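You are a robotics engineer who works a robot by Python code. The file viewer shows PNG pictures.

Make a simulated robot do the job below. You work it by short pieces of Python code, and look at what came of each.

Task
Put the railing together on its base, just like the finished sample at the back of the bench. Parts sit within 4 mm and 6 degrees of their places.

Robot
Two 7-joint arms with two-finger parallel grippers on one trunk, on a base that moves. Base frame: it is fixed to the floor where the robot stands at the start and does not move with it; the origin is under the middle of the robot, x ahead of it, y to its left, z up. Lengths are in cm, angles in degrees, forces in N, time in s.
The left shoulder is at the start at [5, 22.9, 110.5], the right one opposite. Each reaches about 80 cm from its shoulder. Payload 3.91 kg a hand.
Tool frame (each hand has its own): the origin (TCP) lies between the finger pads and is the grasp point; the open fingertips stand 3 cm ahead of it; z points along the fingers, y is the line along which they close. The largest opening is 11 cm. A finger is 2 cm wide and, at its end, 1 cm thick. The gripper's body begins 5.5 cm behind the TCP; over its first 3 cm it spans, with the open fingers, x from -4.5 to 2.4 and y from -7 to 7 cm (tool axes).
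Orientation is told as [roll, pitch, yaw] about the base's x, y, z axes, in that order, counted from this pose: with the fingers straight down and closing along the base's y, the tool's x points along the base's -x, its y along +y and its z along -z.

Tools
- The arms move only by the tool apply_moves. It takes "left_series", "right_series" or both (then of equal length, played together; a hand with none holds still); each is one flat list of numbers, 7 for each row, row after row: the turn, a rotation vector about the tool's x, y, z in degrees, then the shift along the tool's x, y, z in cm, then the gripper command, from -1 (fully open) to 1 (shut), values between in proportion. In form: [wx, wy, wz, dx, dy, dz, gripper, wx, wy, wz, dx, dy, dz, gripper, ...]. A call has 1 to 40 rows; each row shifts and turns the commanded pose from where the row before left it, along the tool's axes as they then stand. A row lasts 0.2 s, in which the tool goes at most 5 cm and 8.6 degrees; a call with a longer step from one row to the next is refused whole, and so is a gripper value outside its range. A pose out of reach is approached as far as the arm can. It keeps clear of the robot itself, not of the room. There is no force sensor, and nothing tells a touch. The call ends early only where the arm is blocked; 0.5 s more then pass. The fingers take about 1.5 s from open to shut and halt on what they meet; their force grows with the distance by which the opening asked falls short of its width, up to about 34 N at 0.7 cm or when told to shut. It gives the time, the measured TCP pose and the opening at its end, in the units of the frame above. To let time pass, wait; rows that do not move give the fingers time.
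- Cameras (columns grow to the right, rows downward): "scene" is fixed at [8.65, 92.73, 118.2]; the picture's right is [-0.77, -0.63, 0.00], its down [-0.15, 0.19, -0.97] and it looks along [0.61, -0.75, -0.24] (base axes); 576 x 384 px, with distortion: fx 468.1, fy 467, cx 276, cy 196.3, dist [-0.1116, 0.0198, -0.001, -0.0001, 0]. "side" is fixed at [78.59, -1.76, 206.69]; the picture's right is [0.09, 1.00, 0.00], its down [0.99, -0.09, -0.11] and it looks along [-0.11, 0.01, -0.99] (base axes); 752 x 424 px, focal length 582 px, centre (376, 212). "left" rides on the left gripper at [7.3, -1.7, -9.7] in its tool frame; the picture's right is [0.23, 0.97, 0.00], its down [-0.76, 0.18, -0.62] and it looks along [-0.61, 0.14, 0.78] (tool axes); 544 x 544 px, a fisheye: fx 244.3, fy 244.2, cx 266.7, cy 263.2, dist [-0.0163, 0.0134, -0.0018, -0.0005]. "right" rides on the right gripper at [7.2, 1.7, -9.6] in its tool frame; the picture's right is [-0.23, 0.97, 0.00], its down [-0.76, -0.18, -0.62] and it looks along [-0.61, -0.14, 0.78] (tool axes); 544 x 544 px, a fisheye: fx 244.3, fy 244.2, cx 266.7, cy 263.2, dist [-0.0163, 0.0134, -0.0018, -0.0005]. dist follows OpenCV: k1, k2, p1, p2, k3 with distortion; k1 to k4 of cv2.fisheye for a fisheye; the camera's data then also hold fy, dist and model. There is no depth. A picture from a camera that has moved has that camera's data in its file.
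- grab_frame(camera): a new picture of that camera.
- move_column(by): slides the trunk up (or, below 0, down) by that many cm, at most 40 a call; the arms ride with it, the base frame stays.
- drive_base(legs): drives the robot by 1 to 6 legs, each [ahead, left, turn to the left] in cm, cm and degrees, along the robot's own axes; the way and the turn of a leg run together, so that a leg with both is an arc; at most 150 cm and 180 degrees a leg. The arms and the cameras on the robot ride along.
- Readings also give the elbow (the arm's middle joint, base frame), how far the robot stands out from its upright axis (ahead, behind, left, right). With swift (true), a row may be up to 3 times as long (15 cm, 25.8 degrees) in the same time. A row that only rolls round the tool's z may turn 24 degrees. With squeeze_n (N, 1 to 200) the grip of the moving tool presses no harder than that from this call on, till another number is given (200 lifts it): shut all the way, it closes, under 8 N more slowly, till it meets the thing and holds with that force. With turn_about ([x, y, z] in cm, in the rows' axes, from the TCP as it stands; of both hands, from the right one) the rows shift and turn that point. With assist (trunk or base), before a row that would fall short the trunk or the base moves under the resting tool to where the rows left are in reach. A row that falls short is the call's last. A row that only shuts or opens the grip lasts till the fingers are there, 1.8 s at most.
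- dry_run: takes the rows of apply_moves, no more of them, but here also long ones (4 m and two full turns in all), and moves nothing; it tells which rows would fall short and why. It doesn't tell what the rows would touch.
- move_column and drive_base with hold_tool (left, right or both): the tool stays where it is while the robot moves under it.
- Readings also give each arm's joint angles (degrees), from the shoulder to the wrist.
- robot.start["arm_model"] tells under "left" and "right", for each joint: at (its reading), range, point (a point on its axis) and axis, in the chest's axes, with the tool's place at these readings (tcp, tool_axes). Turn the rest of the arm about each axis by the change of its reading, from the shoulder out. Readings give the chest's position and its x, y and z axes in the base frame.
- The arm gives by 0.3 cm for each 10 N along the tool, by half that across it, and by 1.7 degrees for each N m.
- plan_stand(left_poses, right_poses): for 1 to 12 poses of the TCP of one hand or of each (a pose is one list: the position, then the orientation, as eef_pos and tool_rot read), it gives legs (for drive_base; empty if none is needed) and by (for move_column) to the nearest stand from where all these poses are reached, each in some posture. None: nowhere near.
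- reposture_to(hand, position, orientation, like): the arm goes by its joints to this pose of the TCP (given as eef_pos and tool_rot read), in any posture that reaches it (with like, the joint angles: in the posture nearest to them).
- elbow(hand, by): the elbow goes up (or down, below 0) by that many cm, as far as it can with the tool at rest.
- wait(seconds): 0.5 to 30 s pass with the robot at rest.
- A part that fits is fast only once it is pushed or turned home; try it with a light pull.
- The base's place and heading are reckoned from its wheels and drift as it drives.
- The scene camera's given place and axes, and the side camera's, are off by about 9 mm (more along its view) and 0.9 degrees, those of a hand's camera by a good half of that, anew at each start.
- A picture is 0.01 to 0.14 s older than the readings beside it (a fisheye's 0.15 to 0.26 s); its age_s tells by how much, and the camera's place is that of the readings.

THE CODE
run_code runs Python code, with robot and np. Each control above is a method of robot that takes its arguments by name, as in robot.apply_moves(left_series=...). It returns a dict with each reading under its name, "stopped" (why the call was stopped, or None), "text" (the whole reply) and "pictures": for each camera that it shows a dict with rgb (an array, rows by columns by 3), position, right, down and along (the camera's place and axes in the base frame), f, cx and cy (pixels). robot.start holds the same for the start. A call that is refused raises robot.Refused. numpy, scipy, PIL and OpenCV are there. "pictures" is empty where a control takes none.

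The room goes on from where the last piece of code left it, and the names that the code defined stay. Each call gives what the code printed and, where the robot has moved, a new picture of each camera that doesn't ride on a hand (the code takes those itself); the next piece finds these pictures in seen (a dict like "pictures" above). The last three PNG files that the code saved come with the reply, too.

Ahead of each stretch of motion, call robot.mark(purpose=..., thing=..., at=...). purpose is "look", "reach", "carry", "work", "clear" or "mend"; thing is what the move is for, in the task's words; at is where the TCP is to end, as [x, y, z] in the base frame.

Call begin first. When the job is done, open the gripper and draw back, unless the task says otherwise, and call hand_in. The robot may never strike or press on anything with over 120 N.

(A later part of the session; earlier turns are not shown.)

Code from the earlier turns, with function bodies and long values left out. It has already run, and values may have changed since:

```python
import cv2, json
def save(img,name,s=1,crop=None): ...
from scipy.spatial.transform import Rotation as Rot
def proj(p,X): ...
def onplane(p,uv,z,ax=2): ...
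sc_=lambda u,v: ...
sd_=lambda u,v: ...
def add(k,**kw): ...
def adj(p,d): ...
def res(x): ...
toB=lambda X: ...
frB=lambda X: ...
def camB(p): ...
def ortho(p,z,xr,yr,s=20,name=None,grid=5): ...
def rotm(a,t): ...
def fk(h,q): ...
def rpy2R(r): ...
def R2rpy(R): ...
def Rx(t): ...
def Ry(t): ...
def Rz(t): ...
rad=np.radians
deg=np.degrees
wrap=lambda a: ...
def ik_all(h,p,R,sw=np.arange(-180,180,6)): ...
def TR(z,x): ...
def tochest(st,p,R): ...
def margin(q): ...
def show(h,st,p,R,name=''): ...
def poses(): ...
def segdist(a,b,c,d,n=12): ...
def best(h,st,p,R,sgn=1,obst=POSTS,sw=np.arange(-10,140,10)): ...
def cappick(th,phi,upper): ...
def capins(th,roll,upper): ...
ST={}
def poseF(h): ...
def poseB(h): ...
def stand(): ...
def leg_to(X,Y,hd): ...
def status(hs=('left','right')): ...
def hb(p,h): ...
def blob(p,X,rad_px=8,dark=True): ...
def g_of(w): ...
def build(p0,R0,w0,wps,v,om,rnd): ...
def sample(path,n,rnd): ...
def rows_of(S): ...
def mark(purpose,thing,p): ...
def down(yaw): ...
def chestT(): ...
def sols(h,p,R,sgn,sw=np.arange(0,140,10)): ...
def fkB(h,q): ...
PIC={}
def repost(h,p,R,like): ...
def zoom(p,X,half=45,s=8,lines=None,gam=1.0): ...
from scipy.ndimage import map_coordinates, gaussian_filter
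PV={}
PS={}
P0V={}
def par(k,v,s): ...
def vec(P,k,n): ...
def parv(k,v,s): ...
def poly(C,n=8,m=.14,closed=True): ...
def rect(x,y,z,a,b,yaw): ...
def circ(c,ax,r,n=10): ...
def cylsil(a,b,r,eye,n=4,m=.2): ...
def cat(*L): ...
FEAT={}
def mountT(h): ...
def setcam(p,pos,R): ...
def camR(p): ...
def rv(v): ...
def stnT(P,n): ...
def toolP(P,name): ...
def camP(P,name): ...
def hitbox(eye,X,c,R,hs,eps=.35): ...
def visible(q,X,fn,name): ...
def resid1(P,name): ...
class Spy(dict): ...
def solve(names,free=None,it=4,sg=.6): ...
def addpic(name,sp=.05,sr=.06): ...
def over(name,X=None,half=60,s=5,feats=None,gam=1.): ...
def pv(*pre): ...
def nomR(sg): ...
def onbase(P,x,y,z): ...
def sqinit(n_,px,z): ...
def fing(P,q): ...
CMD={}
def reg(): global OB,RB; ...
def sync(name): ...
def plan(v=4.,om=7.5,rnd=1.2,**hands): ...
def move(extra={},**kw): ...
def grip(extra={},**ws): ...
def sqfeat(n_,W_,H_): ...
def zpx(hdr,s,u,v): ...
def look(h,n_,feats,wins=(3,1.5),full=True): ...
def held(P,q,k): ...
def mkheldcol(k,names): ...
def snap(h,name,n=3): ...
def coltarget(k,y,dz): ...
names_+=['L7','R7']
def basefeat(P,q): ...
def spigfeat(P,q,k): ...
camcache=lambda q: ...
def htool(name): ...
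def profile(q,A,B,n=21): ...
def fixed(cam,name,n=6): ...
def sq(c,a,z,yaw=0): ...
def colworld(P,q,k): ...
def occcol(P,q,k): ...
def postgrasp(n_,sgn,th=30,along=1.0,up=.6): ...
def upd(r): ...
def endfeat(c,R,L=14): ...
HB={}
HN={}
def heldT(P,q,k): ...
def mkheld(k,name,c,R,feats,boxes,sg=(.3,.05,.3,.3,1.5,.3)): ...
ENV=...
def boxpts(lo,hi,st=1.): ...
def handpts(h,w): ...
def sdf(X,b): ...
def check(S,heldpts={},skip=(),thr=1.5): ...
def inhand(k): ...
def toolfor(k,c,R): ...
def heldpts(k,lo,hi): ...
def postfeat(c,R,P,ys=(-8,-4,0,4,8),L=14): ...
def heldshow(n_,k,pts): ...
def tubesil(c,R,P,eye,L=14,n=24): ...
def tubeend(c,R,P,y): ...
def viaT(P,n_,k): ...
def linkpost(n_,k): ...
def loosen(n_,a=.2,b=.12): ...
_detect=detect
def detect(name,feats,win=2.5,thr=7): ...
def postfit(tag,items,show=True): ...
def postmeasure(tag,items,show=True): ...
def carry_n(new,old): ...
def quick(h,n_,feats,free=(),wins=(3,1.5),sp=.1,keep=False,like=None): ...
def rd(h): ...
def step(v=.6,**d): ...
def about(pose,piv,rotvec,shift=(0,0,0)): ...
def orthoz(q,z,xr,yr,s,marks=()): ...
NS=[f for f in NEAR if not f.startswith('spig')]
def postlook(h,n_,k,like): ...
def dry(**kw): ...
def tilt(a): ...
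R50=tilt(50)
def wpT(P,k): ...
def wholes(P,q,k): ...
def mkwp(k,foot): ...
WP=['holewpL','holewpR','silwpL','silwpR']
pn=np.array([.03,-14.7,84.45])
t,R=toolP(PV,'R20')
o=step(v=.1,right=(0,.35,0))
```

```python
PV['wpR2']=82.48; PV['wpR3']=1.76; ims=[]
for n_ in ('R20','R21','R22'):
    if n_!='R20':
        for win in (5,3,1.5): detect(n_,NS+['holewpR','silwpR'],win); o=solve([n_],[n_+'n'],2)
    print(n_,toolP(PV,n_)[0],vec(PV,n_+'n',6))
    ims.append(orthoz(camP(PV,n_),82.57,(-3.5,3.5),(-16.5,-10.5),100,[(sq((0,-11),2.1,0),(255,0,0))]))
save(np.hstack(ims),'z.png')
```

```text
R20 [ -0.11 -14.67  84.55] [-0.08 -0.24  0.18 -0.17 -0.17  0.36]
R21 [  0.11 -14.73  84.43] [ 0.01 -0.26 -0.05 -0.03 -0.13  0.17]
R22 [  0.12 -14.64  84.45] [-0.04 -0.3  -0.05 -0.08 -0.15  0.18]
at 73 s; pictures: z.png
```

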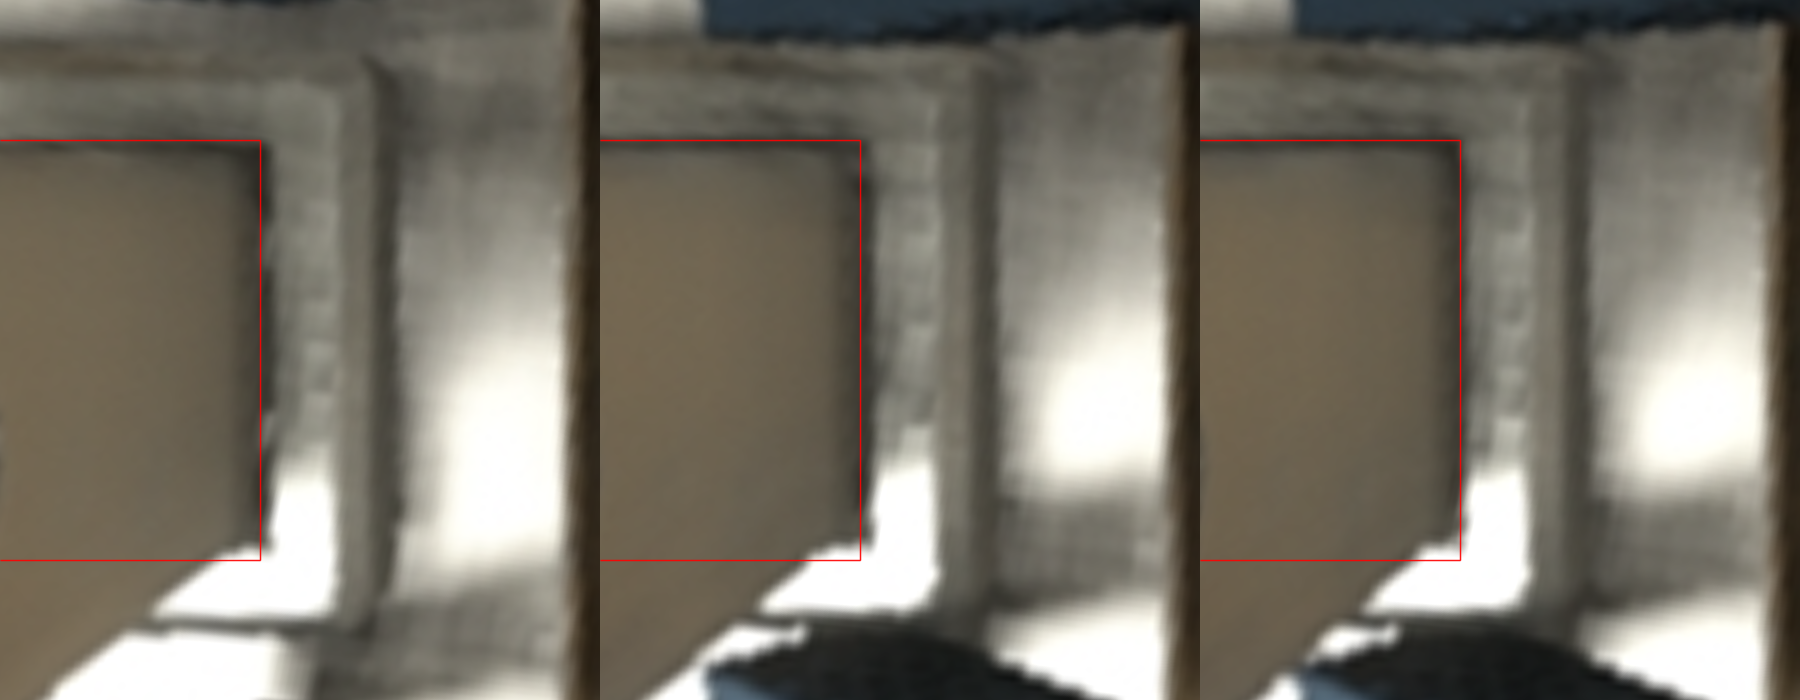

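```python
o=step(v=.1,right=(-.14,.3,0))
q=fixed('scene','SC10',4); snap('right','R23'); addpic('R23',.2,.1); carry_n('R23','R22')
for win in (4,2): detect('R23',NS,win); o=solve(['R23'],['R23n'],2)
print(toolP(PV,'R23')[0])
save(np.hstack([orthoz(camP(PV,'R23'),82.57,(-3.5,3.5),(-16.5,-10.5),74.3,[(sq((0,-11),2.1,0),(255,0,0))])[:520],over('SC10',(0,-11,92),52,5,['holewpR'],.8)]),'z.png')
```

```text
right rows 6 err [ 0.28 -0.44 -0.19] [-0.27  0.37  0.1 ] w 5.94
moved {'right': array([ 0.02,  0.27, -0.08])} (74.2, 30.68, 18.32, 116.15)
[  0.12 -14.43  84.34]
at 74 s; pictures: scene, side, z.png
```

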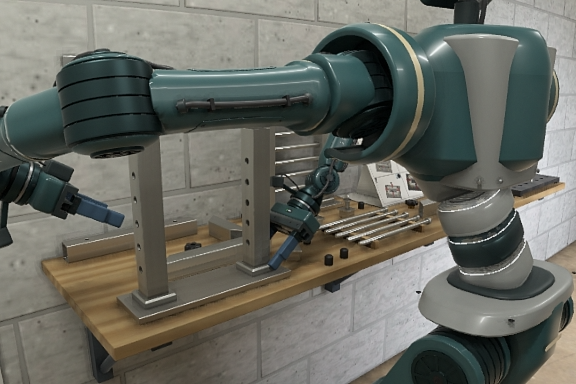

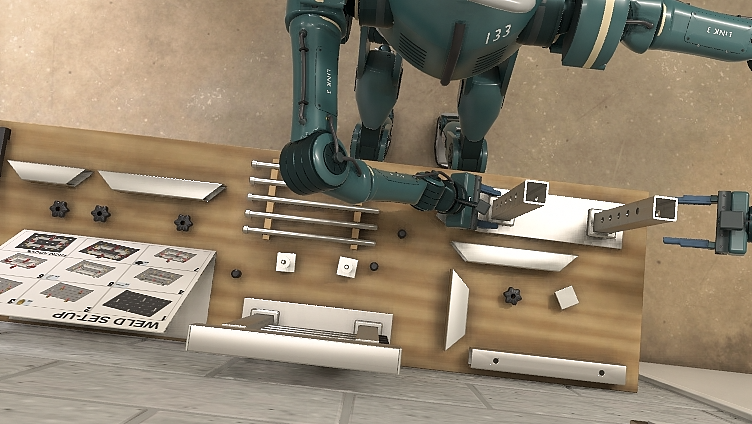

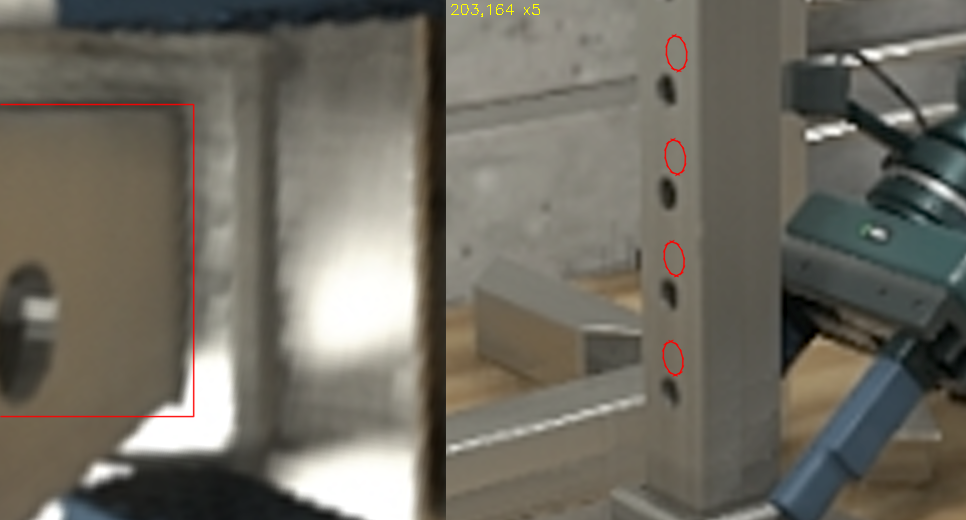

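```python
CMD['right']=(np.array([-.05,-13.85,84.45]),CMD['right'][1])
mark('clear','right collar',(0,-20,89))
move(v=.5,right=[(CMD['right'][0]+[.12,-.55,0],None,None)])
grip(right=7.4)
ENV['poR']=((-2,-13.1,79),(2,-9,109.2))
R45=Rz(rad(.7))@tilt(45); pg=np.array([-3.75,-64.3,83.25])
kw=dict(v=4.2,right=[(CMD['right'][0]-6*R50[:,2],None,None),((-2,-45,92),None,4),(pg-9*R45[:,2]+[0,2,1],R45,2.6),(pg-6*R45[:,2],None,None,2)])
check(plan(**kw),thr=1.0)
mark('reach','first rod',pg-6*R45[:,2]); move(**kw); status(['right'])
fixed('scene','SC11',6); fixed('side','SD11',6); PV['wpR2']=P0V['wpR2']=81.2; PV['wpR3']=0
for win in (2.5,1.5):
    detect('SC11',WP+['base'],min(win,2),5); detect('SD11',['topwpL','topwpR','base'],3); o=solve(['SC11','SD11','L20'],['L20n','wpL','wpR'],2)
print(o); pv('wpL','wpR'); print([np.round(np.median(resid1(PV,n)),2) for n in('SC11','SD11')])
snap('right','R24'); addpic('R24',.25,.15)
save(over('R24',(272,170),160,3,['holewpR','base','sad1','sad2','plug1','cap1_','cap2_','cap3_','cap4_','cap5_','bench']),'z.png')
```

```text
right rows 3 err [ 0.1   0.23 -0.1 ] [-0.17  0.3  -0.07] w 5.94
right w 7.42 err [0.09 0.29 0.09]
right near: {('fingers', 'base'): (0.8, 0.5), ('fingers', 'coR'): (0.6, 0.5)}
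right rows 18 err [-0.22  0.14 -0.28] [ 0.2  -0.07 -0.38] w 2.68
right [ -3.92 -68.4   87.21] z [-0.003, 0.71, -0.705] x [-0.005, 0.705, 0.71] w 2.68 q [90, 96, -118, 100, -46, 68, -108] elb [-30. -82. 115.]
stand [-33.83 -28.28   0.19 115.77] t 79.7
{'SC11': (284, 0.29), 'SD11': (136, 0.25), 'L20': (265, 0.26)}
wpL 0=0.00(0.03) 1=11.01(0.03) 2=81.23(0.02) 3=0.12(0.09) 4=0.03(0.07) 5=-0.58(0.48)
wpR 0=0.01(0.12) 1=-11.04(0.09) 2=81.17(0.03) 3=-0.08(0.21) 4=-0.10(0.26) 5=-0.14(0.57)
[np.float64(0.04), np.float64(0.05)]
at 80 s; pictures: scene, side, z.png
```

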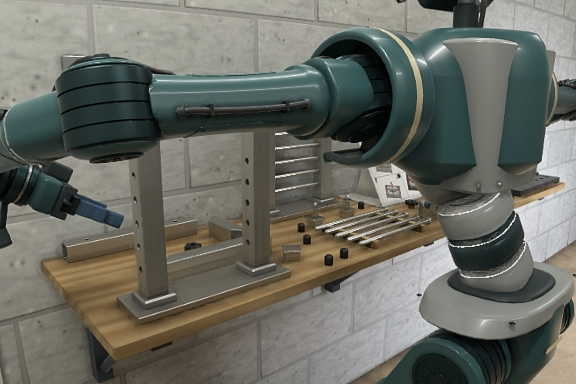

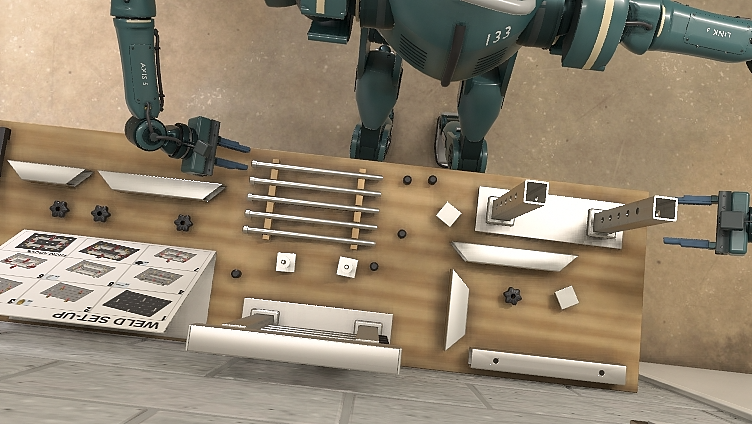

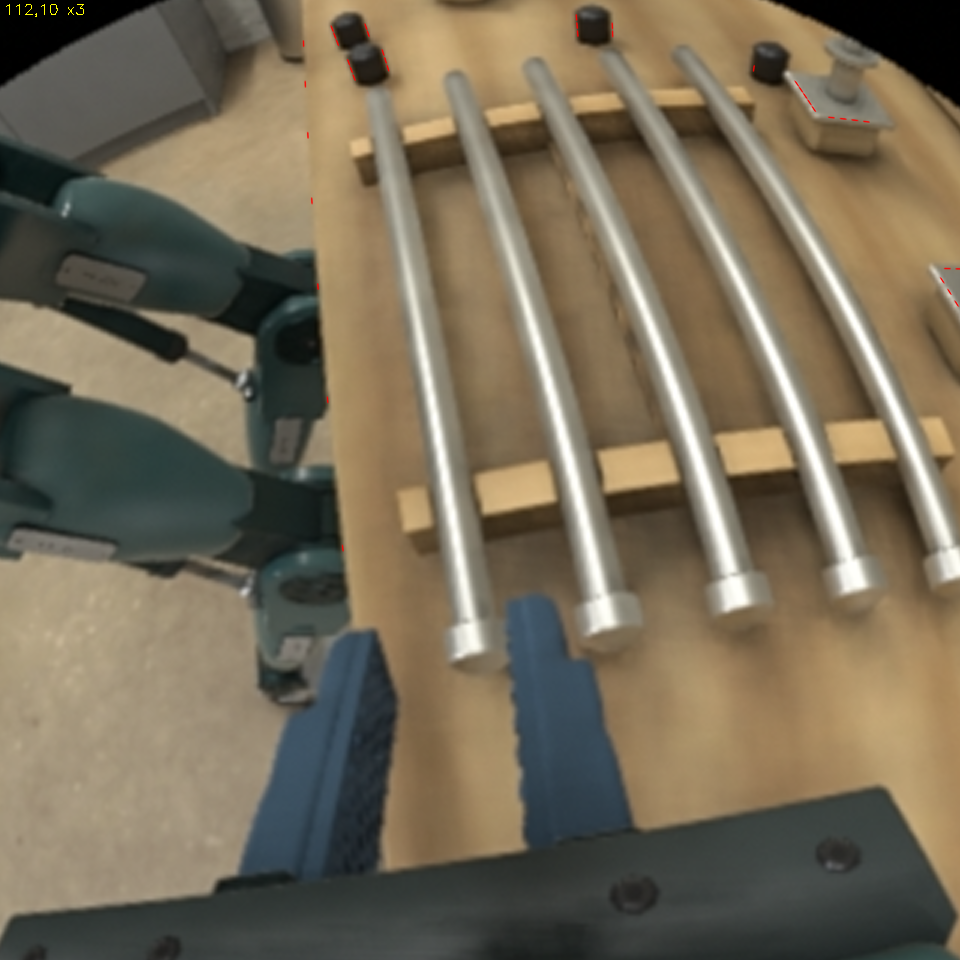

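```python
par('roR',.5,.05); par('roHR',.75,.08); par('roHL',.9,.2); par('roL',27.5,.5); par('roZ',2.1,.3); par('rodyaw',.7,.5)
def rodfeat(c,a,P,eye,parts='sht'):
    """c = centre of the head's underside, a = unit axis toward the tip"""
    L=[]; far=lambda XT,ok:(XT[0]+(0 if ok else 1e3),XT[1])
    L.append(far(cylsil(c,c+a*(P['roL']-.6),P['roR'],eye,26,.03),'s' in parts))
    L.append(far(cylsil(c-a*P['roHL'],c,P['roHR'],eye,2,.35),'h' in parts))
    e=eye-c; u=e-a*(e@a); u/=np.linalg.norm(u); v=np.cross(a,u)
    t=rad(np.array([-62,-50,50,62.]))[:,None]; L.append(far((c+P['roHR']*(np.cos(t)*u+np.sin(t)*v),-np.sin(t)*u+np.cos(t)*v),'h' in parts))
    tip=c+a*P['roL']; e=eye-tip; u=e-a*(e@a); u/=np.linalg.norm(u); v=np.cross(a,u); t=rad(np.array([-25,0,25.]))[:,None]
    L.append(far((tip+.3*(np.cos(t)*u+np.sin(t)*v)*np.sign(-(e@a)),-np.sin(t)*u+np.cos(t)*v),'t' in parts))
    return cat(*L)
for i in range(5):
    k='rk%d_'%(i+1); parv(k,[-3.65+3.6*i,-64.5,0],[.5,.7,.3])
    FEAT[k]=lambda P,q,k=k:rodfeat(np.array([P[k+'0'],P[k+'1'],P['zb']+P['roZ']]),Rz(rad(P['rodyaw']+P[k+'2']))@[0,1,0],P,q['position'])
RK=['rk%d_'%(i+1) for i in range(5)]; CP=['cap%d_'%(i+1) for i in range(5)]
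q=camP(PV,'R24'); print(onplane(q,[zpx((112,10),3,*u) for u in ((472,622),(607,595),(737,574),(378,88),(455,72),(515,466),(518,503),(640,447),(643,483))],82.2))
names_.append('R24')
for win in (4,2.5,1.5):
    detect('R24',RK+CP+['sad1','sad2','bench'],win)
    for n_ in ('SD','R1'): detect(n_,RK,min(win,1.5))
    o=solve(['SD','R1','R24','R2','L1','SC'],['rk','ro','R24n','cap','sad','saH'],2)
print(o); pv('ro','rk','R24n','cap','sad','saH'); print(toolP(PV,'R24')[0])
save(over('R24',(290,130),125,4),'z.png')
```

```text
[[ -3.62 -64.46  82.2 ]
 [ -0.05 -64.37  82.2 ]
 [  3.5  -64.32  82.2 ]
 [ -3.83 -37.74  82.2 ]
 [ -0.36 -37.83  82.2 ]
 [ -1.75 -60.12  82.2 ]
 [ -1.87 -61.3   82.2 ]
 [  1.79 -60.16  82.2 ]
 [  1.6  -61.31  82.2 ]]
{'SD': (837, 0.26), 'R1': (856, 0.34), 'R24': (348, 0.36), 'R2': (160, 0.2), 'L1': (445, 0.22), 'SC': (481, 0.39)}
ro R=0.41(0.00) HR=0.71(0.01) HL=0.90(0.20) L=27.51(0.04) Z=1.86(0.03) dyaw=0.50(0.14)
rk 1_0=-3.68(0.02) 1_1=-64.74(0.04) 1_2=-0.05(0.14) 2_0=-0.09(0.02) 2_1=-64.73(0.04) 2_2=-0.02(0.14) 3_0=3.59(0.02) 3_1=-64.69(0.04) 3_2=0.01(0.14) 4_0=7.19(0.02) 4_1=-64.65(0.04) 4_2=-0.03(0.14) 5_0=10.73(0.03) 5_1=-64.63(0.04) 5_2=0.02(0.15)
R24n 0=-0.24(0.02) 1=-0.35(0.04) 2=0.08(0.06) 3=-0.04(0.09) 4=-0.29(0.12) 5=-0.26(0.05)
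cap 1_0=-5.05(0.03) 1_1=-26.34(0.03) 2_0=-4.37(0.03) 2_1=-31.78(0.03) 3_0=7.49(0.03) 3_1=-31.57(0.03) 4_0=15.22(0.07) 4_1=-36.70(0.05) 5_0=20.39(0.04) 5_1=-65.92(0.04)
sad 10=16.08(0.02) 11=-42.38(0.03) 12=-4.37(0.96) 20=16.66(0.03) 21=-55.47(0.03) 22=2.58(1.12)
saH =2.43(0.03)
[ -4.12 -68.55  87.46]
at 80 s; pictures: z.png
```

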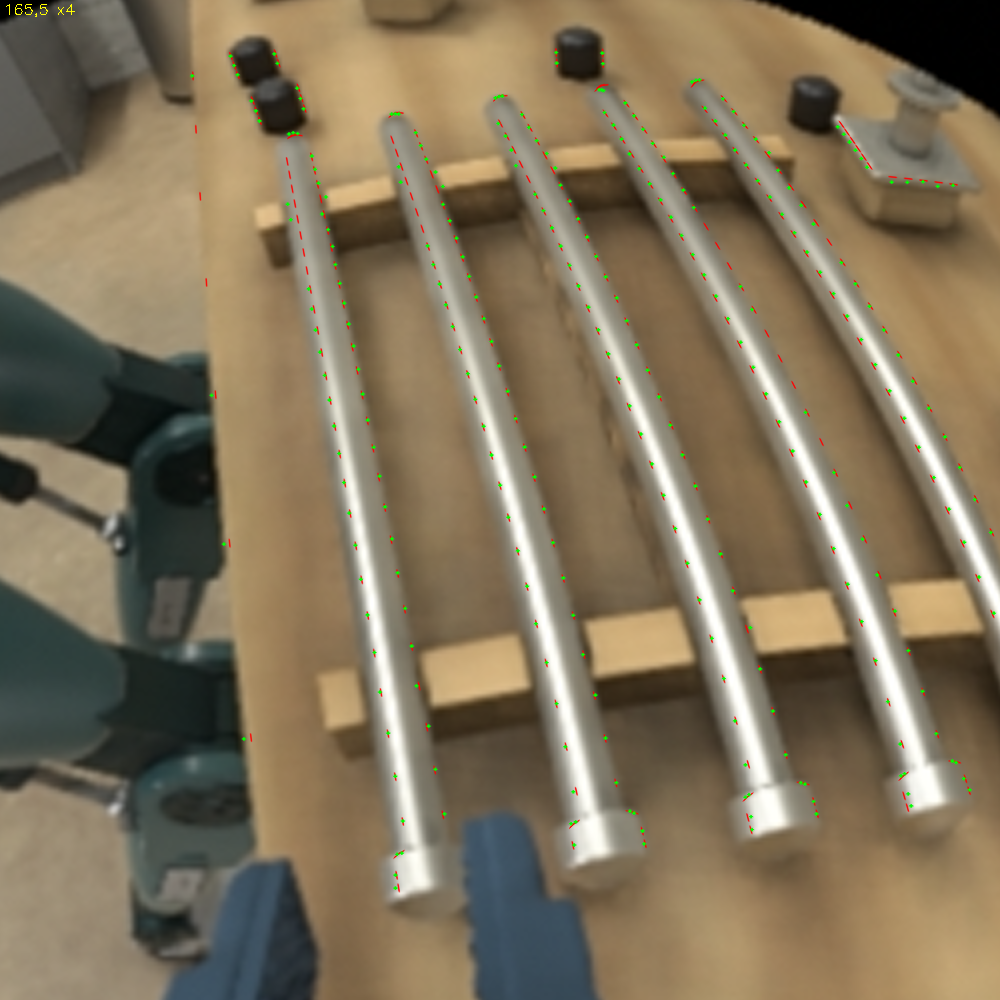

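```python
_detect2=detect
def detect(name,feats,win=2.5,thr=7):
    ch=[f for f in feats if f.startswith('rk') or f.startswith('chr')]
    _detect2(name,[f for f in feats if f not in ch],win,thr)
    if ch:
        p=PIC[name]; rgb=p['rgb']; f=rgb.astype(float); c=(f[...,0]-f[...,2])/(f.sum(2)+20)*700
        p['rgb']=np.repeat(c[...,None],3,2)
        try: _detect(name,ch,win,9)
        finally: p['rgb']=rgb
PV['roR']=.5; PV['roHR']=.8; PV['R24n0']=-.1; PV['roZ']=2.
for win in (3,2,1.5):
    detect('R24',RK+CP+['sad1','sad2','bench'],win)
    for n_ in ('SD','R1'): detect(n_,RK,min(win,1.5))
    o=solve(['SD','R1','R24','R2','L1','SC'],['rk','ro','R24n','cap','sad','saH'],2)
print(o); pv('ro','rk','R24n','cap','sad','saH'); print(toolP(PV,'R24')[0])
save(over('R24',(290,130),125,4),'z.png')
```

```text
{'SD': (837, 0.27), 'R1': (852, 0.27), 'R24': (366, 0.34), 'R2': (160, 0.21), 'L1': (445, 0.22), 'SC': (481, 0.39)}
ro R=0.59(0.00) HR=0.88(0.01) HL=0.90(0.20) L=27.53(0.04) Z=1.81(0.03) dyaw=0.69(0.14)
rk 1_0=-3.61(0.02) 1_1=-64.72(0.04) 1_2=0.03(0.14) 2_0=-0.02(0.02) 2_1=-64.68(0.04) 2_2=-0.04(0.14) 3_0=3.65(0.02) 3_1=-64.63(0.04) 3_2=-0.05(0.14) 4_0=7.24(0.02) 4_1=-64.57(0.04) 4_2=0.08(0.14) 5_0=10.71(0.02) 5_1=-64.55(0.04) 5_2=-0.02(0.14)
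R24n 0=-0.00(0.02) 1=-0.36(0.04) 2=0.17(0.05) 3=0.09(0.09) 4=-0.11(0.12) 5=-0.05(0.05)
cap 1_0=-5.03(0.03) 1_1=-26.34(0.03) 2_0=-4.33(0.03) 2_1=-31.78(0.03) 3_0=7.52(0.03) 3_1=-31.57(0.03) 4_0=15.22(0.07) 4_1=-36.70(0.05) 5_0=20.38(0.04) 5_1=-65.88(0.04)
sad 10=16.08(0.02) 11=-42.34(0.02) 12=-4.22(0.90) 20=16.68(0.03) 21=-55.44(0.03) 22=2.81(1.08)
saH =2.51(0.03)
[ -3.87 -68.56  87.55]
at 80 s; pictures: z.png
```

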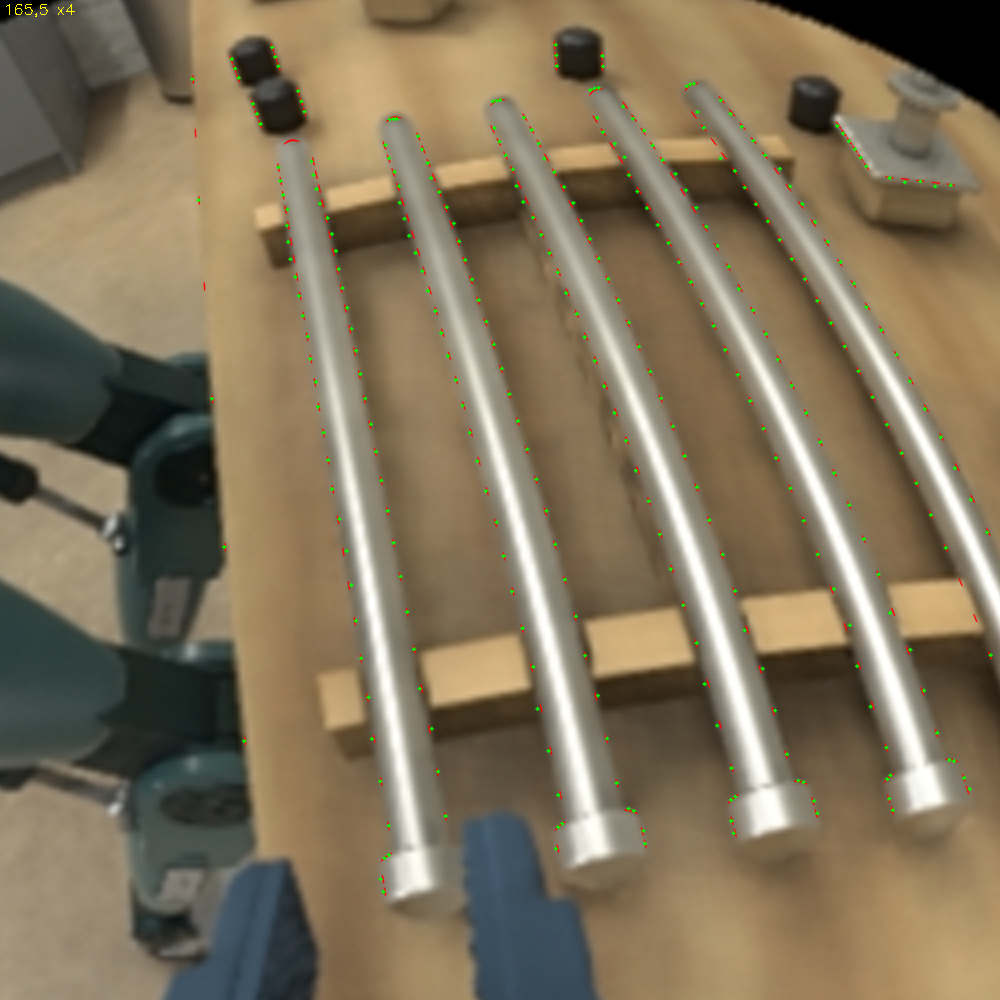

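```python
parv('bar',[-61.2,-60.0,81.7],[.5,.5,.5])
def barf(P,q):
    L=[]
    for x in (-1.85,1.8,5.4,9.0):
        for k in ('bar0','bar1'):
            y=P[k]-x*rad(.7); L.append(poly([(x-.7,y,P['bar2']),(x+.7,y,P['bar2'])],3,.1,False))
    return cat(*L)
FEAT['bar']=barf
for win in (3,2,1.2):
    for n_ in ('SD','R1','R24'): detect(n_,['bar'],win if n_=='R24' else min(win,1.5))
    o=solve(['SD','R1','R24'],['bar'],2)
pv('bar'); print(o)
q=camP(PV,'R24'); print('head end',onplane(q,[zpx((165,5),4,*u) for u in ((600,862),(775,833),(425,893))],81.53+.88))
save(np.hstack([over('R24',(0,-62.5,82),50,7,['bar','rk1_','rk2_']),over('SD',(2,-62.5,82),35,10,['bar','rk1_','rk2_'])]),'z.png')
```

```text
bar 0=-61.30(0.02) 1=-59.90(0.02) 2=81.62(0.03)
{'SD': (861, 0.28), 'R1': (876, 0.27), 'R24': (380, 0.35)}
head end [[ -0.18 -65.71  82.41]
 [  3.35 -65.67  82.41]
 [ -3.59 -65.73  82.41]]
at 80 s; pictures: z.png
```

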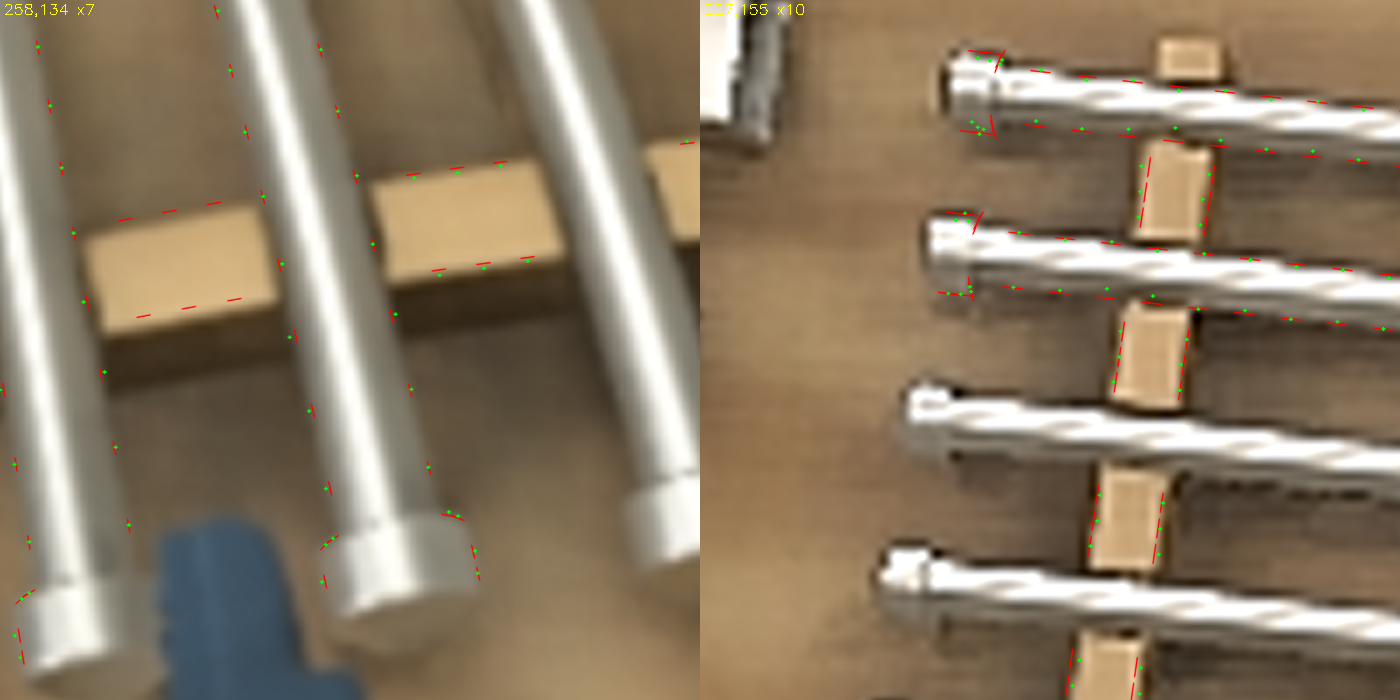

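```python
def barf(P,q):
    L=[]
    for x in (-1.85,1.8,5.4,9.0):
        for k in ('bar0','bar1'):
            y=P[k]+x*rad(.7); L.append(poly([(x-.7,y,P['bar2']),(x+.7,y,P['bar2'])],3,.1,False))
    return cat(*L)
FEAT['bar']=barf; PV['bar0']-=.1; PV['bar1']-=.1; PV['roHL']=P0V['roHL']=1.0; PS['roHL']=0
for win in (2,1.2):
    for n_ in ('SD','R1','R24'): detect(n_,['bar'],win if n_=='R24' else min(win,1.5))
    o=solve(['SD','R1','R24'],['bar'],2)
pv('bar')
def rodgrasp(i):
    k='rk%d_'%i; Y=Rz(rad(PV['rodyaw'])); c=np.array([PV[k+'0'],PV[k+'1'],PV['zb']+PV['roZ']]); return c+Y@[0,1.88-1.414,-1.05+2.828],Y@tilt(45)
def rodrel(n_,i):
    t,R=toolP(PV,n_); g,Rg=rodgrasp(i); print('off grasp',t-g,deg(Rot.from_matrix(R@Rg.T).as_rotvec())); return t-g
sync('R24'); g,Rg=rodgrasp(1)
mark('reach','first rod',g)
move(v=1.5,right=[(g-3*Rg[:,2],Rg,2.6),(g,None,None,.9)])
RF=RK+['bar']+CP+['sad1','sad2','bench']
quick('right','R25',RF,like='R24'); rodrel('R25',1)
save(over('R25',(290,130),125,3),'z.png')
```

```text
bar 0=-61.40(0.02) 1=-59.98(0.02) 2=81.59(0.03)
right rows 8 err [-0.    0.12 -0.02] [-0.3   0.21  0.22] w 2.67
R25 (319, 0.36) n [-0.09 -0.22 -0.04  0.02 -0.05 -0.06]
off grasp [ 0.09 -0.1  -0.12] [-0.26  0.02  0.02]
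at 82 s; pictures: scene, side, z.png
```

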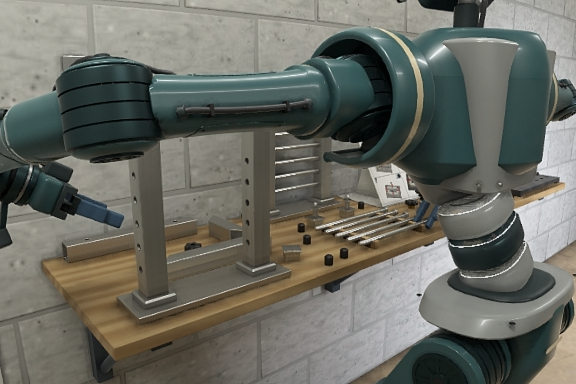

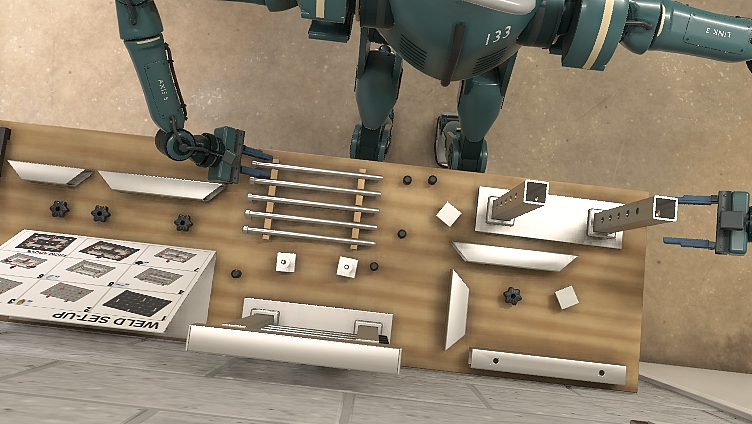

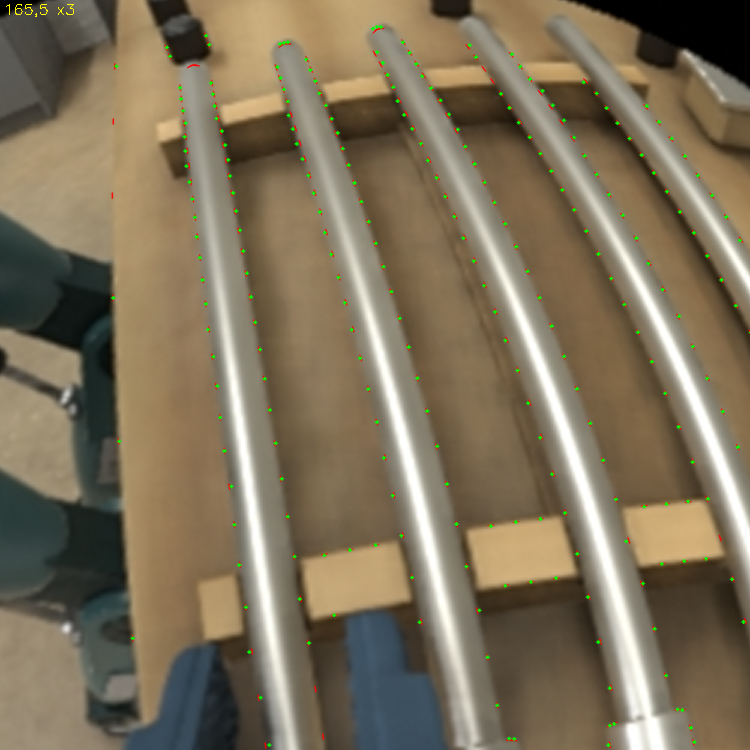

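```python
move(v=.5,right=[(CMD['right'][0]+[-.06,.14,.08],None,2.0)])
grip(right=0)
def mkrod(k,n_,i):
    kk='rk%d_'%i; c=np.array([PV[kk+'0'],PV[kk+'1'],PV['zb']+PV['roZ']])
    mkheld(k,n_,c,Rz(rad(PV['rodyaw'])),{'chr'+k:lambda c,R,P,q:rodfeat(c,R[:,1],P,q['position'])},[],(.1,.05,.1,.01,1,.15))
    c0,R0=HB[k]; a=R0[:,1]*[1,0,1]; a/=np.linalg.norm(a); x=np.array([0,np.sign(R0[1,0]),0]); HB[k]=(c0*[1,0,1],np.array([x,a,np.cross(x,a)]).T)
quick('right','R26',RF[1:],like='R25'); rodrel('R26',1); mkrod('hr1_','R26',1); print(HB['hr1_'])
if 1.0<ST['right_gripper_width']<1.35:
    mark('carry','first rod out of the rack',CMD['right'][0]+[0,0,4])
    move(v=1.2,right=[(CMD['right'][0]+[0,-.3,4],None,None)])
    quick('right','R27',RF[1:],like='R24'); HN['hr1_'].append('R27'); q=fixed('scene','SC12',4)
    save(np.hstack([over('R27',(290,130),125,3,['chrhr1_']+RK[1:]),over('SC12',(-3,-45,84),75,5,[])]),'z.png')
```

```text
right rows 1 err [ 0.1  -0.08 -0.15] [-0.5   0.14  0.05] w 2.0
right w 1.14 err [-0.01 -0.01 -0.08]
R26 (258, 0.33) n [ 0.14 -0.2  -0.11 -0.02 -0.08 -0.06]
off grasp [ 0.04 -0.08 -0.09] [-0.79  0.1  -0.11]
(array([-1.46, -0.  ,  0.94]), array([[ 0.  ,  0.72,  0.7 ],
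       [ 1.  , -0.  ,  0.  ],
       [ 0.  ,  0.7 , -0.72]]))
right rows 6 err [-0.11  0.31 -0.11] [0.   0.   0.01] w 1.14
R27 (338, 0.42) n [ 0.01 -0.19 -0.23 -0.13 -0.01 -0.01]
at 85 s; pictures: scene, side, z.png
```

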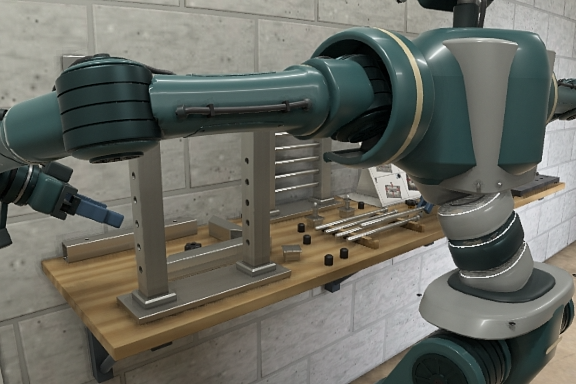

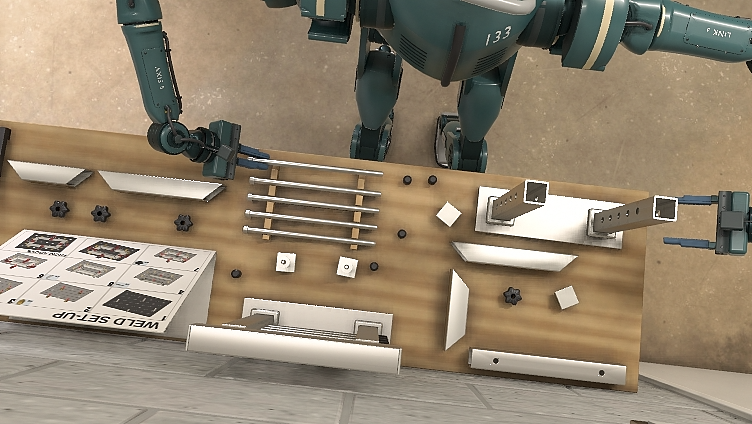

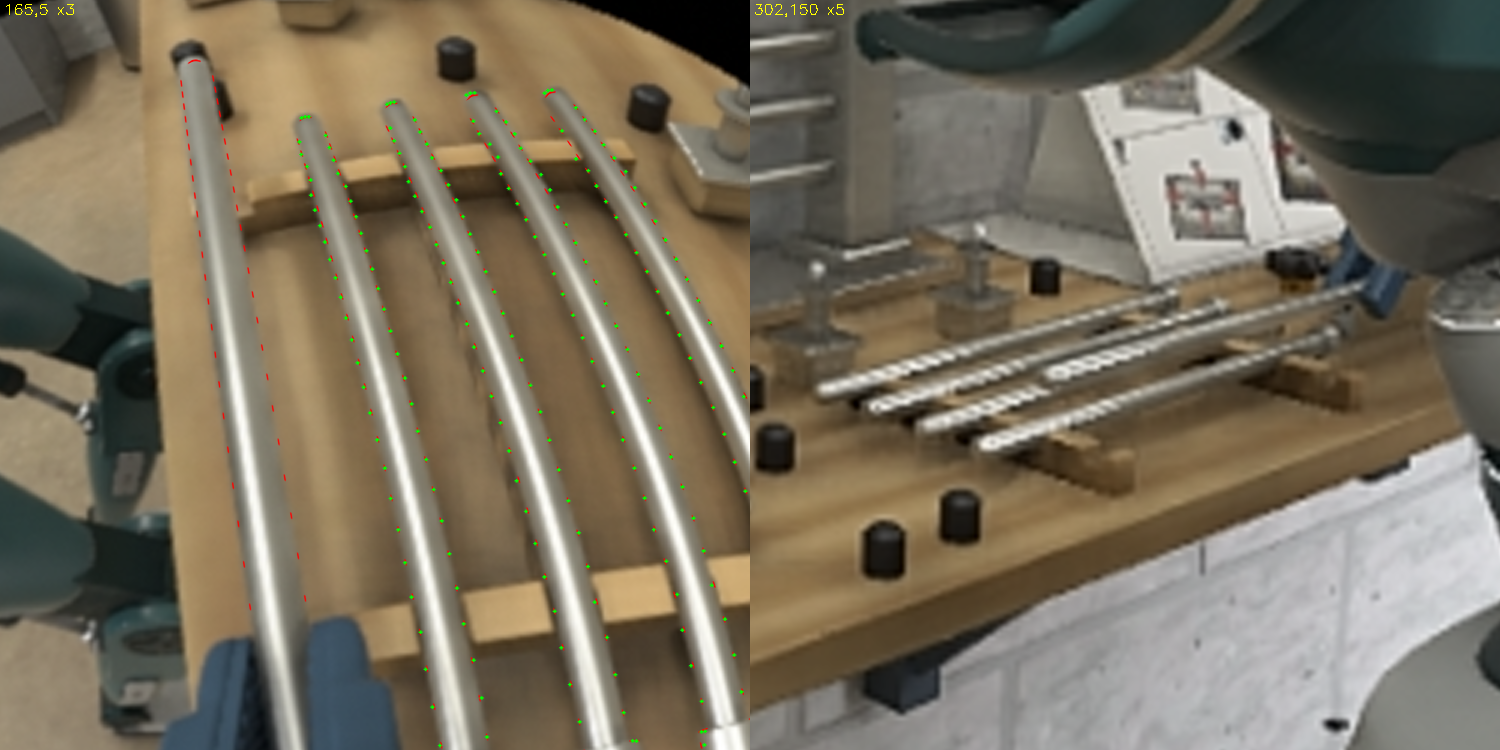

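```python
def holepos(k,j,side):
    c,R=wpT(PV,k); return c+R@[0,8-4*j,2*side]
def rodpose(k,j,tipY,dx=0,dz=0):
    a=holepos('wpR',j,-1); b=holepos('wpL',j,-1); a=np.array([0,a[1],87.2+4*j]); b=np.array([0,b[1],87.2+4*j]); d=(b-a)/np.linalg.norm(b-a)
    tip=a+d*(tipY-a[1])/d[1]+[dx,0,dz]; c0,R0=inhand(k); sx=np.sign((CMD['right'][1]@R0)[0,0]); x=np.array([sx,0,0.]); x-=d*(x@d)
    return toolfor(k,tip-d*PV['roL'],np.array([x,d,np.cross(x,d)]).T)
for win in (3,1.5): detect('R27',['chrhr1_'],win); o=solve(['R27'],['hr1_'],2)
print(o,vec(PV,'hr1_',6)); sync('R27')
t1,Rt1=rodpose('hr1_',0,-14.6); print(t1,Rt1[:,2])
mark('carry','first rod to the lowest holes',t1)
move(v=3,right=[(t1+[0,-5,.3],Rt1,None),(t1,None,None,1.6)]); status(['right'])
def rodworld(P,n_,k):
    c,R=viaT(P,n_,k); return c,R[:,1]
def rodshow(n_,k):
    c,a=rodworld(PV,n_,k); tip=c+a*PV['roL']; at=lambda y:(c+a*(y-c[1])/a[1])[[0,2]]
    print(n_,'tip',tip,'at-13',at(-13),'at+9',at(9),'yaw,pitch',deg(np.array([-a[0],a[2]])),'n',vec(PV,n_+'n',6),'hand',vec(PV,k,6)); return tip,a
RW=['base','holewpR','silwpR','mit1','mit2','plug1','bench','cap1_','cap2_','cap3_','cap4_']
def rodmeasure(n_,k,like,tag,Yc=-16,show=True):
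    HN[k].append(n_); quick('right',n_,RW+['chr'+k],[],(4,2.5,1.5),.2,like=like); rodshow(n_,k)
    fixed('scene','SC'+tag,5); fixed('side','SD'+tag,5)
    FEAT['rodv'+n_]=lambda P,q:rodfeat(*rodworld(P,n_,k),P,q['position'],'st')
    if show: save(np.hstack([over(n_,(0,Yc,87),45,7,['chr'+k,'holewpR','silwpR']),over('SC'+tag,(0,Yc-3,87),45,7,['rodv'+n_],.8),over('SD'+tag,(0,Yc-3,87),45,7,['rodv'+n_,'holewpR'])]),'z.png')
rodmeasure('R28','hr1_','R24','13')
```

```text
{'R27': (384, 0.43)} [-0.01 -0.01  0.03 -0.    0.43  0.01]
[  0.01 -41.74  88.92] [-0.    0.69 -0.72]
right rows 12 err [-0.02  0.14  0.21] [0.22 0.08 0.26] w 1.12
right [ -0.01 -41.6   89.13] z [-0.004, 0.695, -0.719] x [-0.002, 0.719, 0.695] w 1.12 q [88, 65, -117, 124, -71, 32, -52] elb [-14. -78. 115.]
stand [-33.83 -28.28   0.19 116.27] t 87.9
R28 (194, 0.24) n [-0.   -0.36 -0.06  0.07 -0.12 -0.06]
R28 tip [ -0.05 -14.69  87.46] at-13 [-0.05 87.47] at+9 [-0.14 87.58] yaw,pitch [0.22 0.3 ] n [-0.   -0.36 -0.06  0.07 -0.12 -0.06] hand [-0.01 -0.01  0.03 -0.    0.43  0.01]
at 88 s; pictures: scene, side, z.png
```

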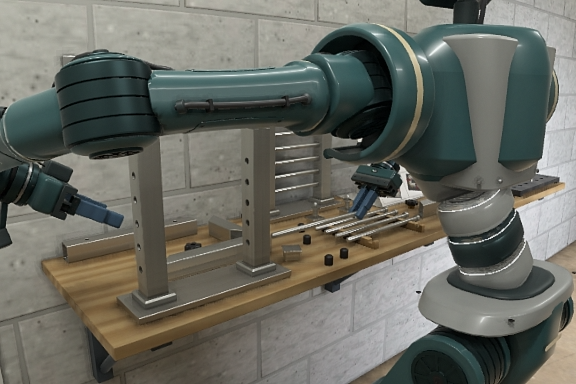

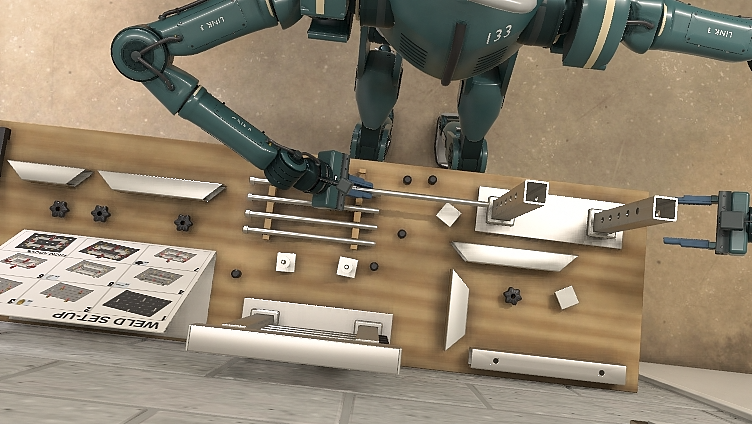

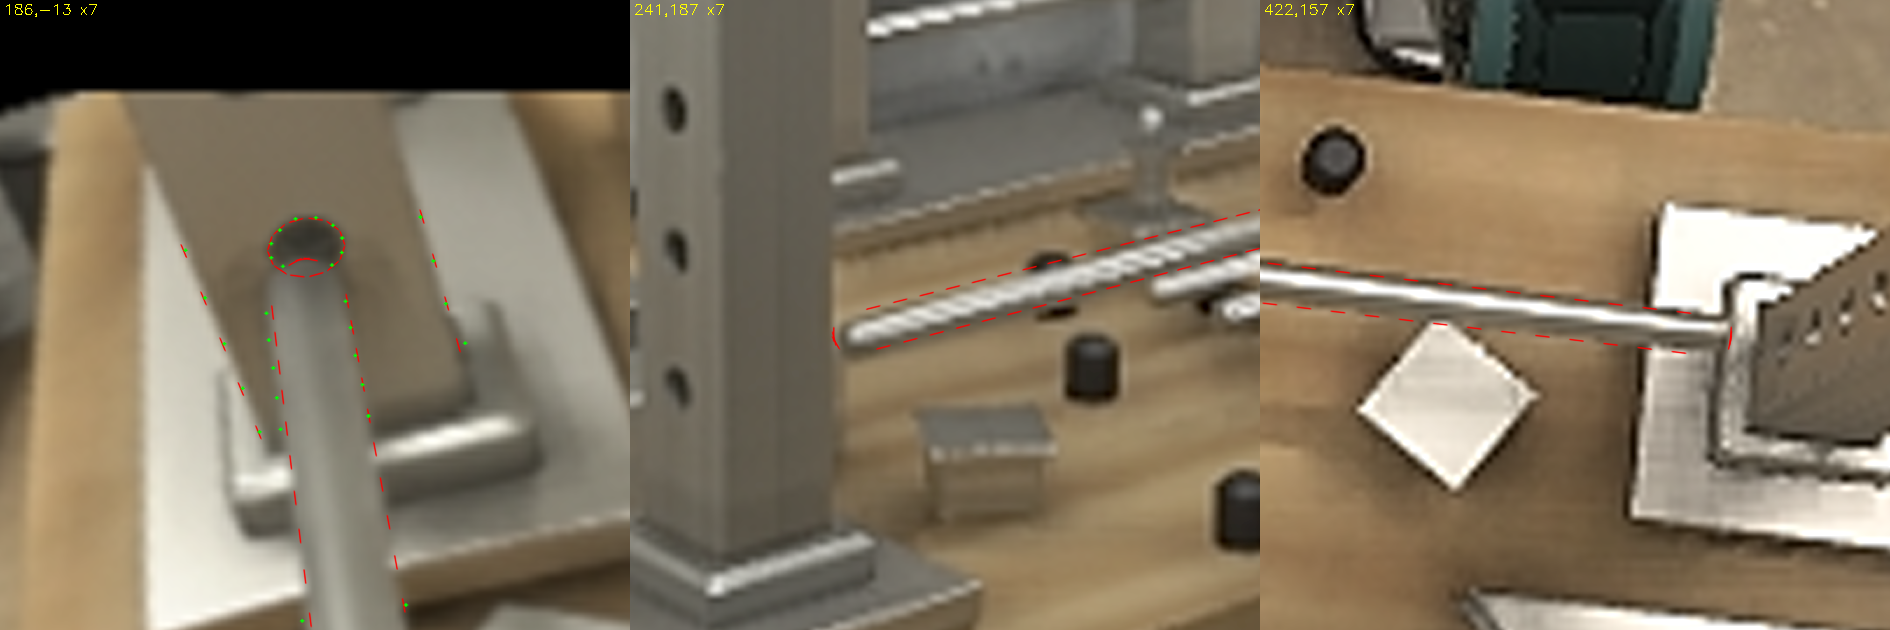

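```python
def strip(q,c,a,y0,y1,half=1.6,n=None):
    ys=np.arange(y0,y1,.1); Pm=c+a*((ys-c[1])/a[1])[:,None]; e=q['position']-Pm; s_=np.cross(a,e); s_/=np.linalg.norm(s_,axis=1)[:,None]
    m=s_.mean(0); s_*=np.sign(m[np.argmax(np.abs(m))]); o=np.arange(half,-half-.001,-.04)
    uv=proj(q,(Pm[None]+o[:,None,None]*s_[None]).reshape(-1,3)).reshape(len(o),len(ys),2).astype(np.float32)
    return cv2.remap(q['rgb'],uv[...,0],uv[...,1],cv2.INTER_CUBIC),o,s_.mean(0)
def pairoff(q,c,a,y0,y1):
    im,o,s_=strip(q,c,a,y0,y1); f=gaussian_filter(im.astype(float),(1,6,0)); d=f[2:]-f[:-2]; ch=(f[...,0]-f[...,2])/(f.sum(2)+20)*700
    g=np.minimum(np.abs(d.mean(2)),8)*.5+np.minimum(np.abs(ch[2:]-ch[:-2]),14); g=g.mean(1); oo=o[1:-1]
    offs=np.arange(-.6,.601,.02); sc=np.array([np.sqrt(np.interp(-(x+.58),-oo,g)*np.interp(-(x-.58),-oo,g)) for x in offs]); return offs[np.argmax(sc)],s_,sc.max()
def rodcheck(n_,k,tag,segs,img=True):
    c,a=rodworld(PV,n_,k); rows=[]; out=[]
    for y0,y1 in segs:
        A=[];b=[]
        for cam in ('SC','SD'):
            q=camP(PV,cam+tag); o,s_,sc=pairoff(q,c,a,y0,y1); A.append(s_[[0,2]]); b.append(o)
        ym=(y0+y1)/2; p=(c+a*(ym-c[1])/a[1])[[0,2]]; d=np.linalg.solve(np.array(A),b); out.append((ym,*(p+d))); print('Y',ym,'pred',p,'offs',np.array(b),'-> X,Z',p+d)
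    if img:
        tip=c+a*PV['roL']
        for cam in ('SC','SD'):
            im,o,_=strip(camP(PV,cam+tag),c,a,c[1],tip[1]+2.5); im=cv2.resize(im[:,::-1],None,fx=4,fy=2,interpolation=cv2.INTER_CUBIC); im=(255*(im/255.)**.8).astype(np.uint8)
            for r in (50,110): im[r,::4]=(255,0,0)
            im[::3,100]=(255,0,0); rows.append(im)
        return out,np.vstack(rows)
    return out,None
o_,im=rodcheck('R28','hr1_','13',[(-21,-15.3),(-27,-21),(-36,-28)]); save(im,'z.png')
```

```text
Y -18.15 pred [-0.03 87.44] offs [0.18 0.22] -> X,Z [ 0.2  87.53]
Y -24.0 pred [-0.01 87.41] offs [-0.18  0.02] -> X,Z [-0.02 87.22]
Y -32.0 pred [ 0.02 87.37] offs [-0.1  -0.42] -> X,Z [-0.39 87.44]
at 88 s; pictures: z.png
```

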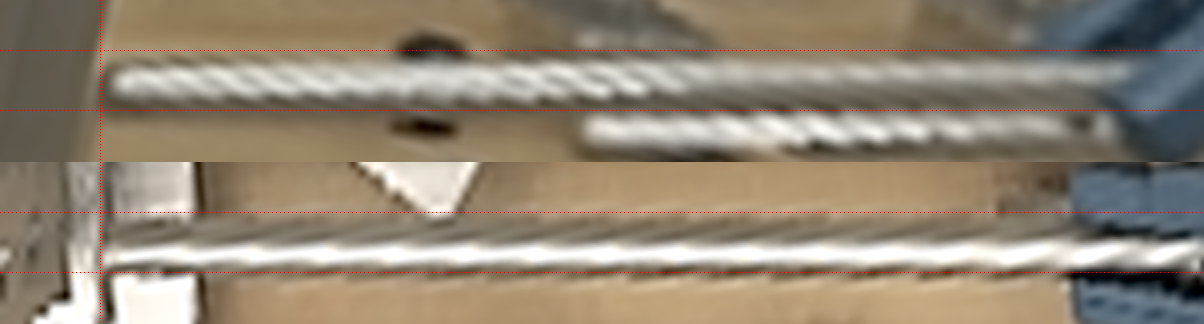

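```python
PV['hr1_4']-=0; c,a=rodworld(PV,'R28','hr1_')
sync('R28'); CMD['right']=(CMD['right'][0]+[-.04,0,-.1],CMD['right'][1])
t1,Rt1=rodpose('hr1_',0,-13.6); t2,_=rodpose('hr1_',0,-12.2)
mark('work','first rod through the posts',rodpose('hr1_',0,11)[0])
b=rd('right'); c0=CMD['right'][0]
move(v=.5,right=[(t1,Rt1,None),(t2,None,None)]); lag=(t2-c0)-(rd('right')-b); print('lag',lag)
if lag[1]<.35:
    o=step(v=.9,right=(0,4.2,0))
    lag=lag+[0,4.2,0]-o['right']; print('lag',lag)
rodmeasure('R29','hr1_','R28','14',-11)
```

```text
right rows 8 err [-0.09  0.22  0.16] [-0.28  0.   -0.31] w 1.12
lag [0.06 0.02 0.03]
right rows 8 err [0.05 0.34 0.07] [-0.18  0.   -0.31] w 1.12
moved {'right': array([ 0.14,  4.32, -0.09])} (91.9, 30.7, 18.53, 115.98)
lag [-0.08 -0.1   0.12]
R29 (209, 0.28) n [-0.   -0.24 -0.07  0.05 -0.19 -0.06]
R29 tip [ 0.03 -7.94 87.2 ] at-13 [ 0.02 87.21] at+9 [ 0.09 87.17] yaw,pitch [-0.19 -0.11] n [-0.   -0.24 -0.07  0.05 -0.19 -0.06] hand [-0.01 -0.01  0.03 -0.    0.43  0.01]
at 92 s; pictures: scene, side, z.png
```

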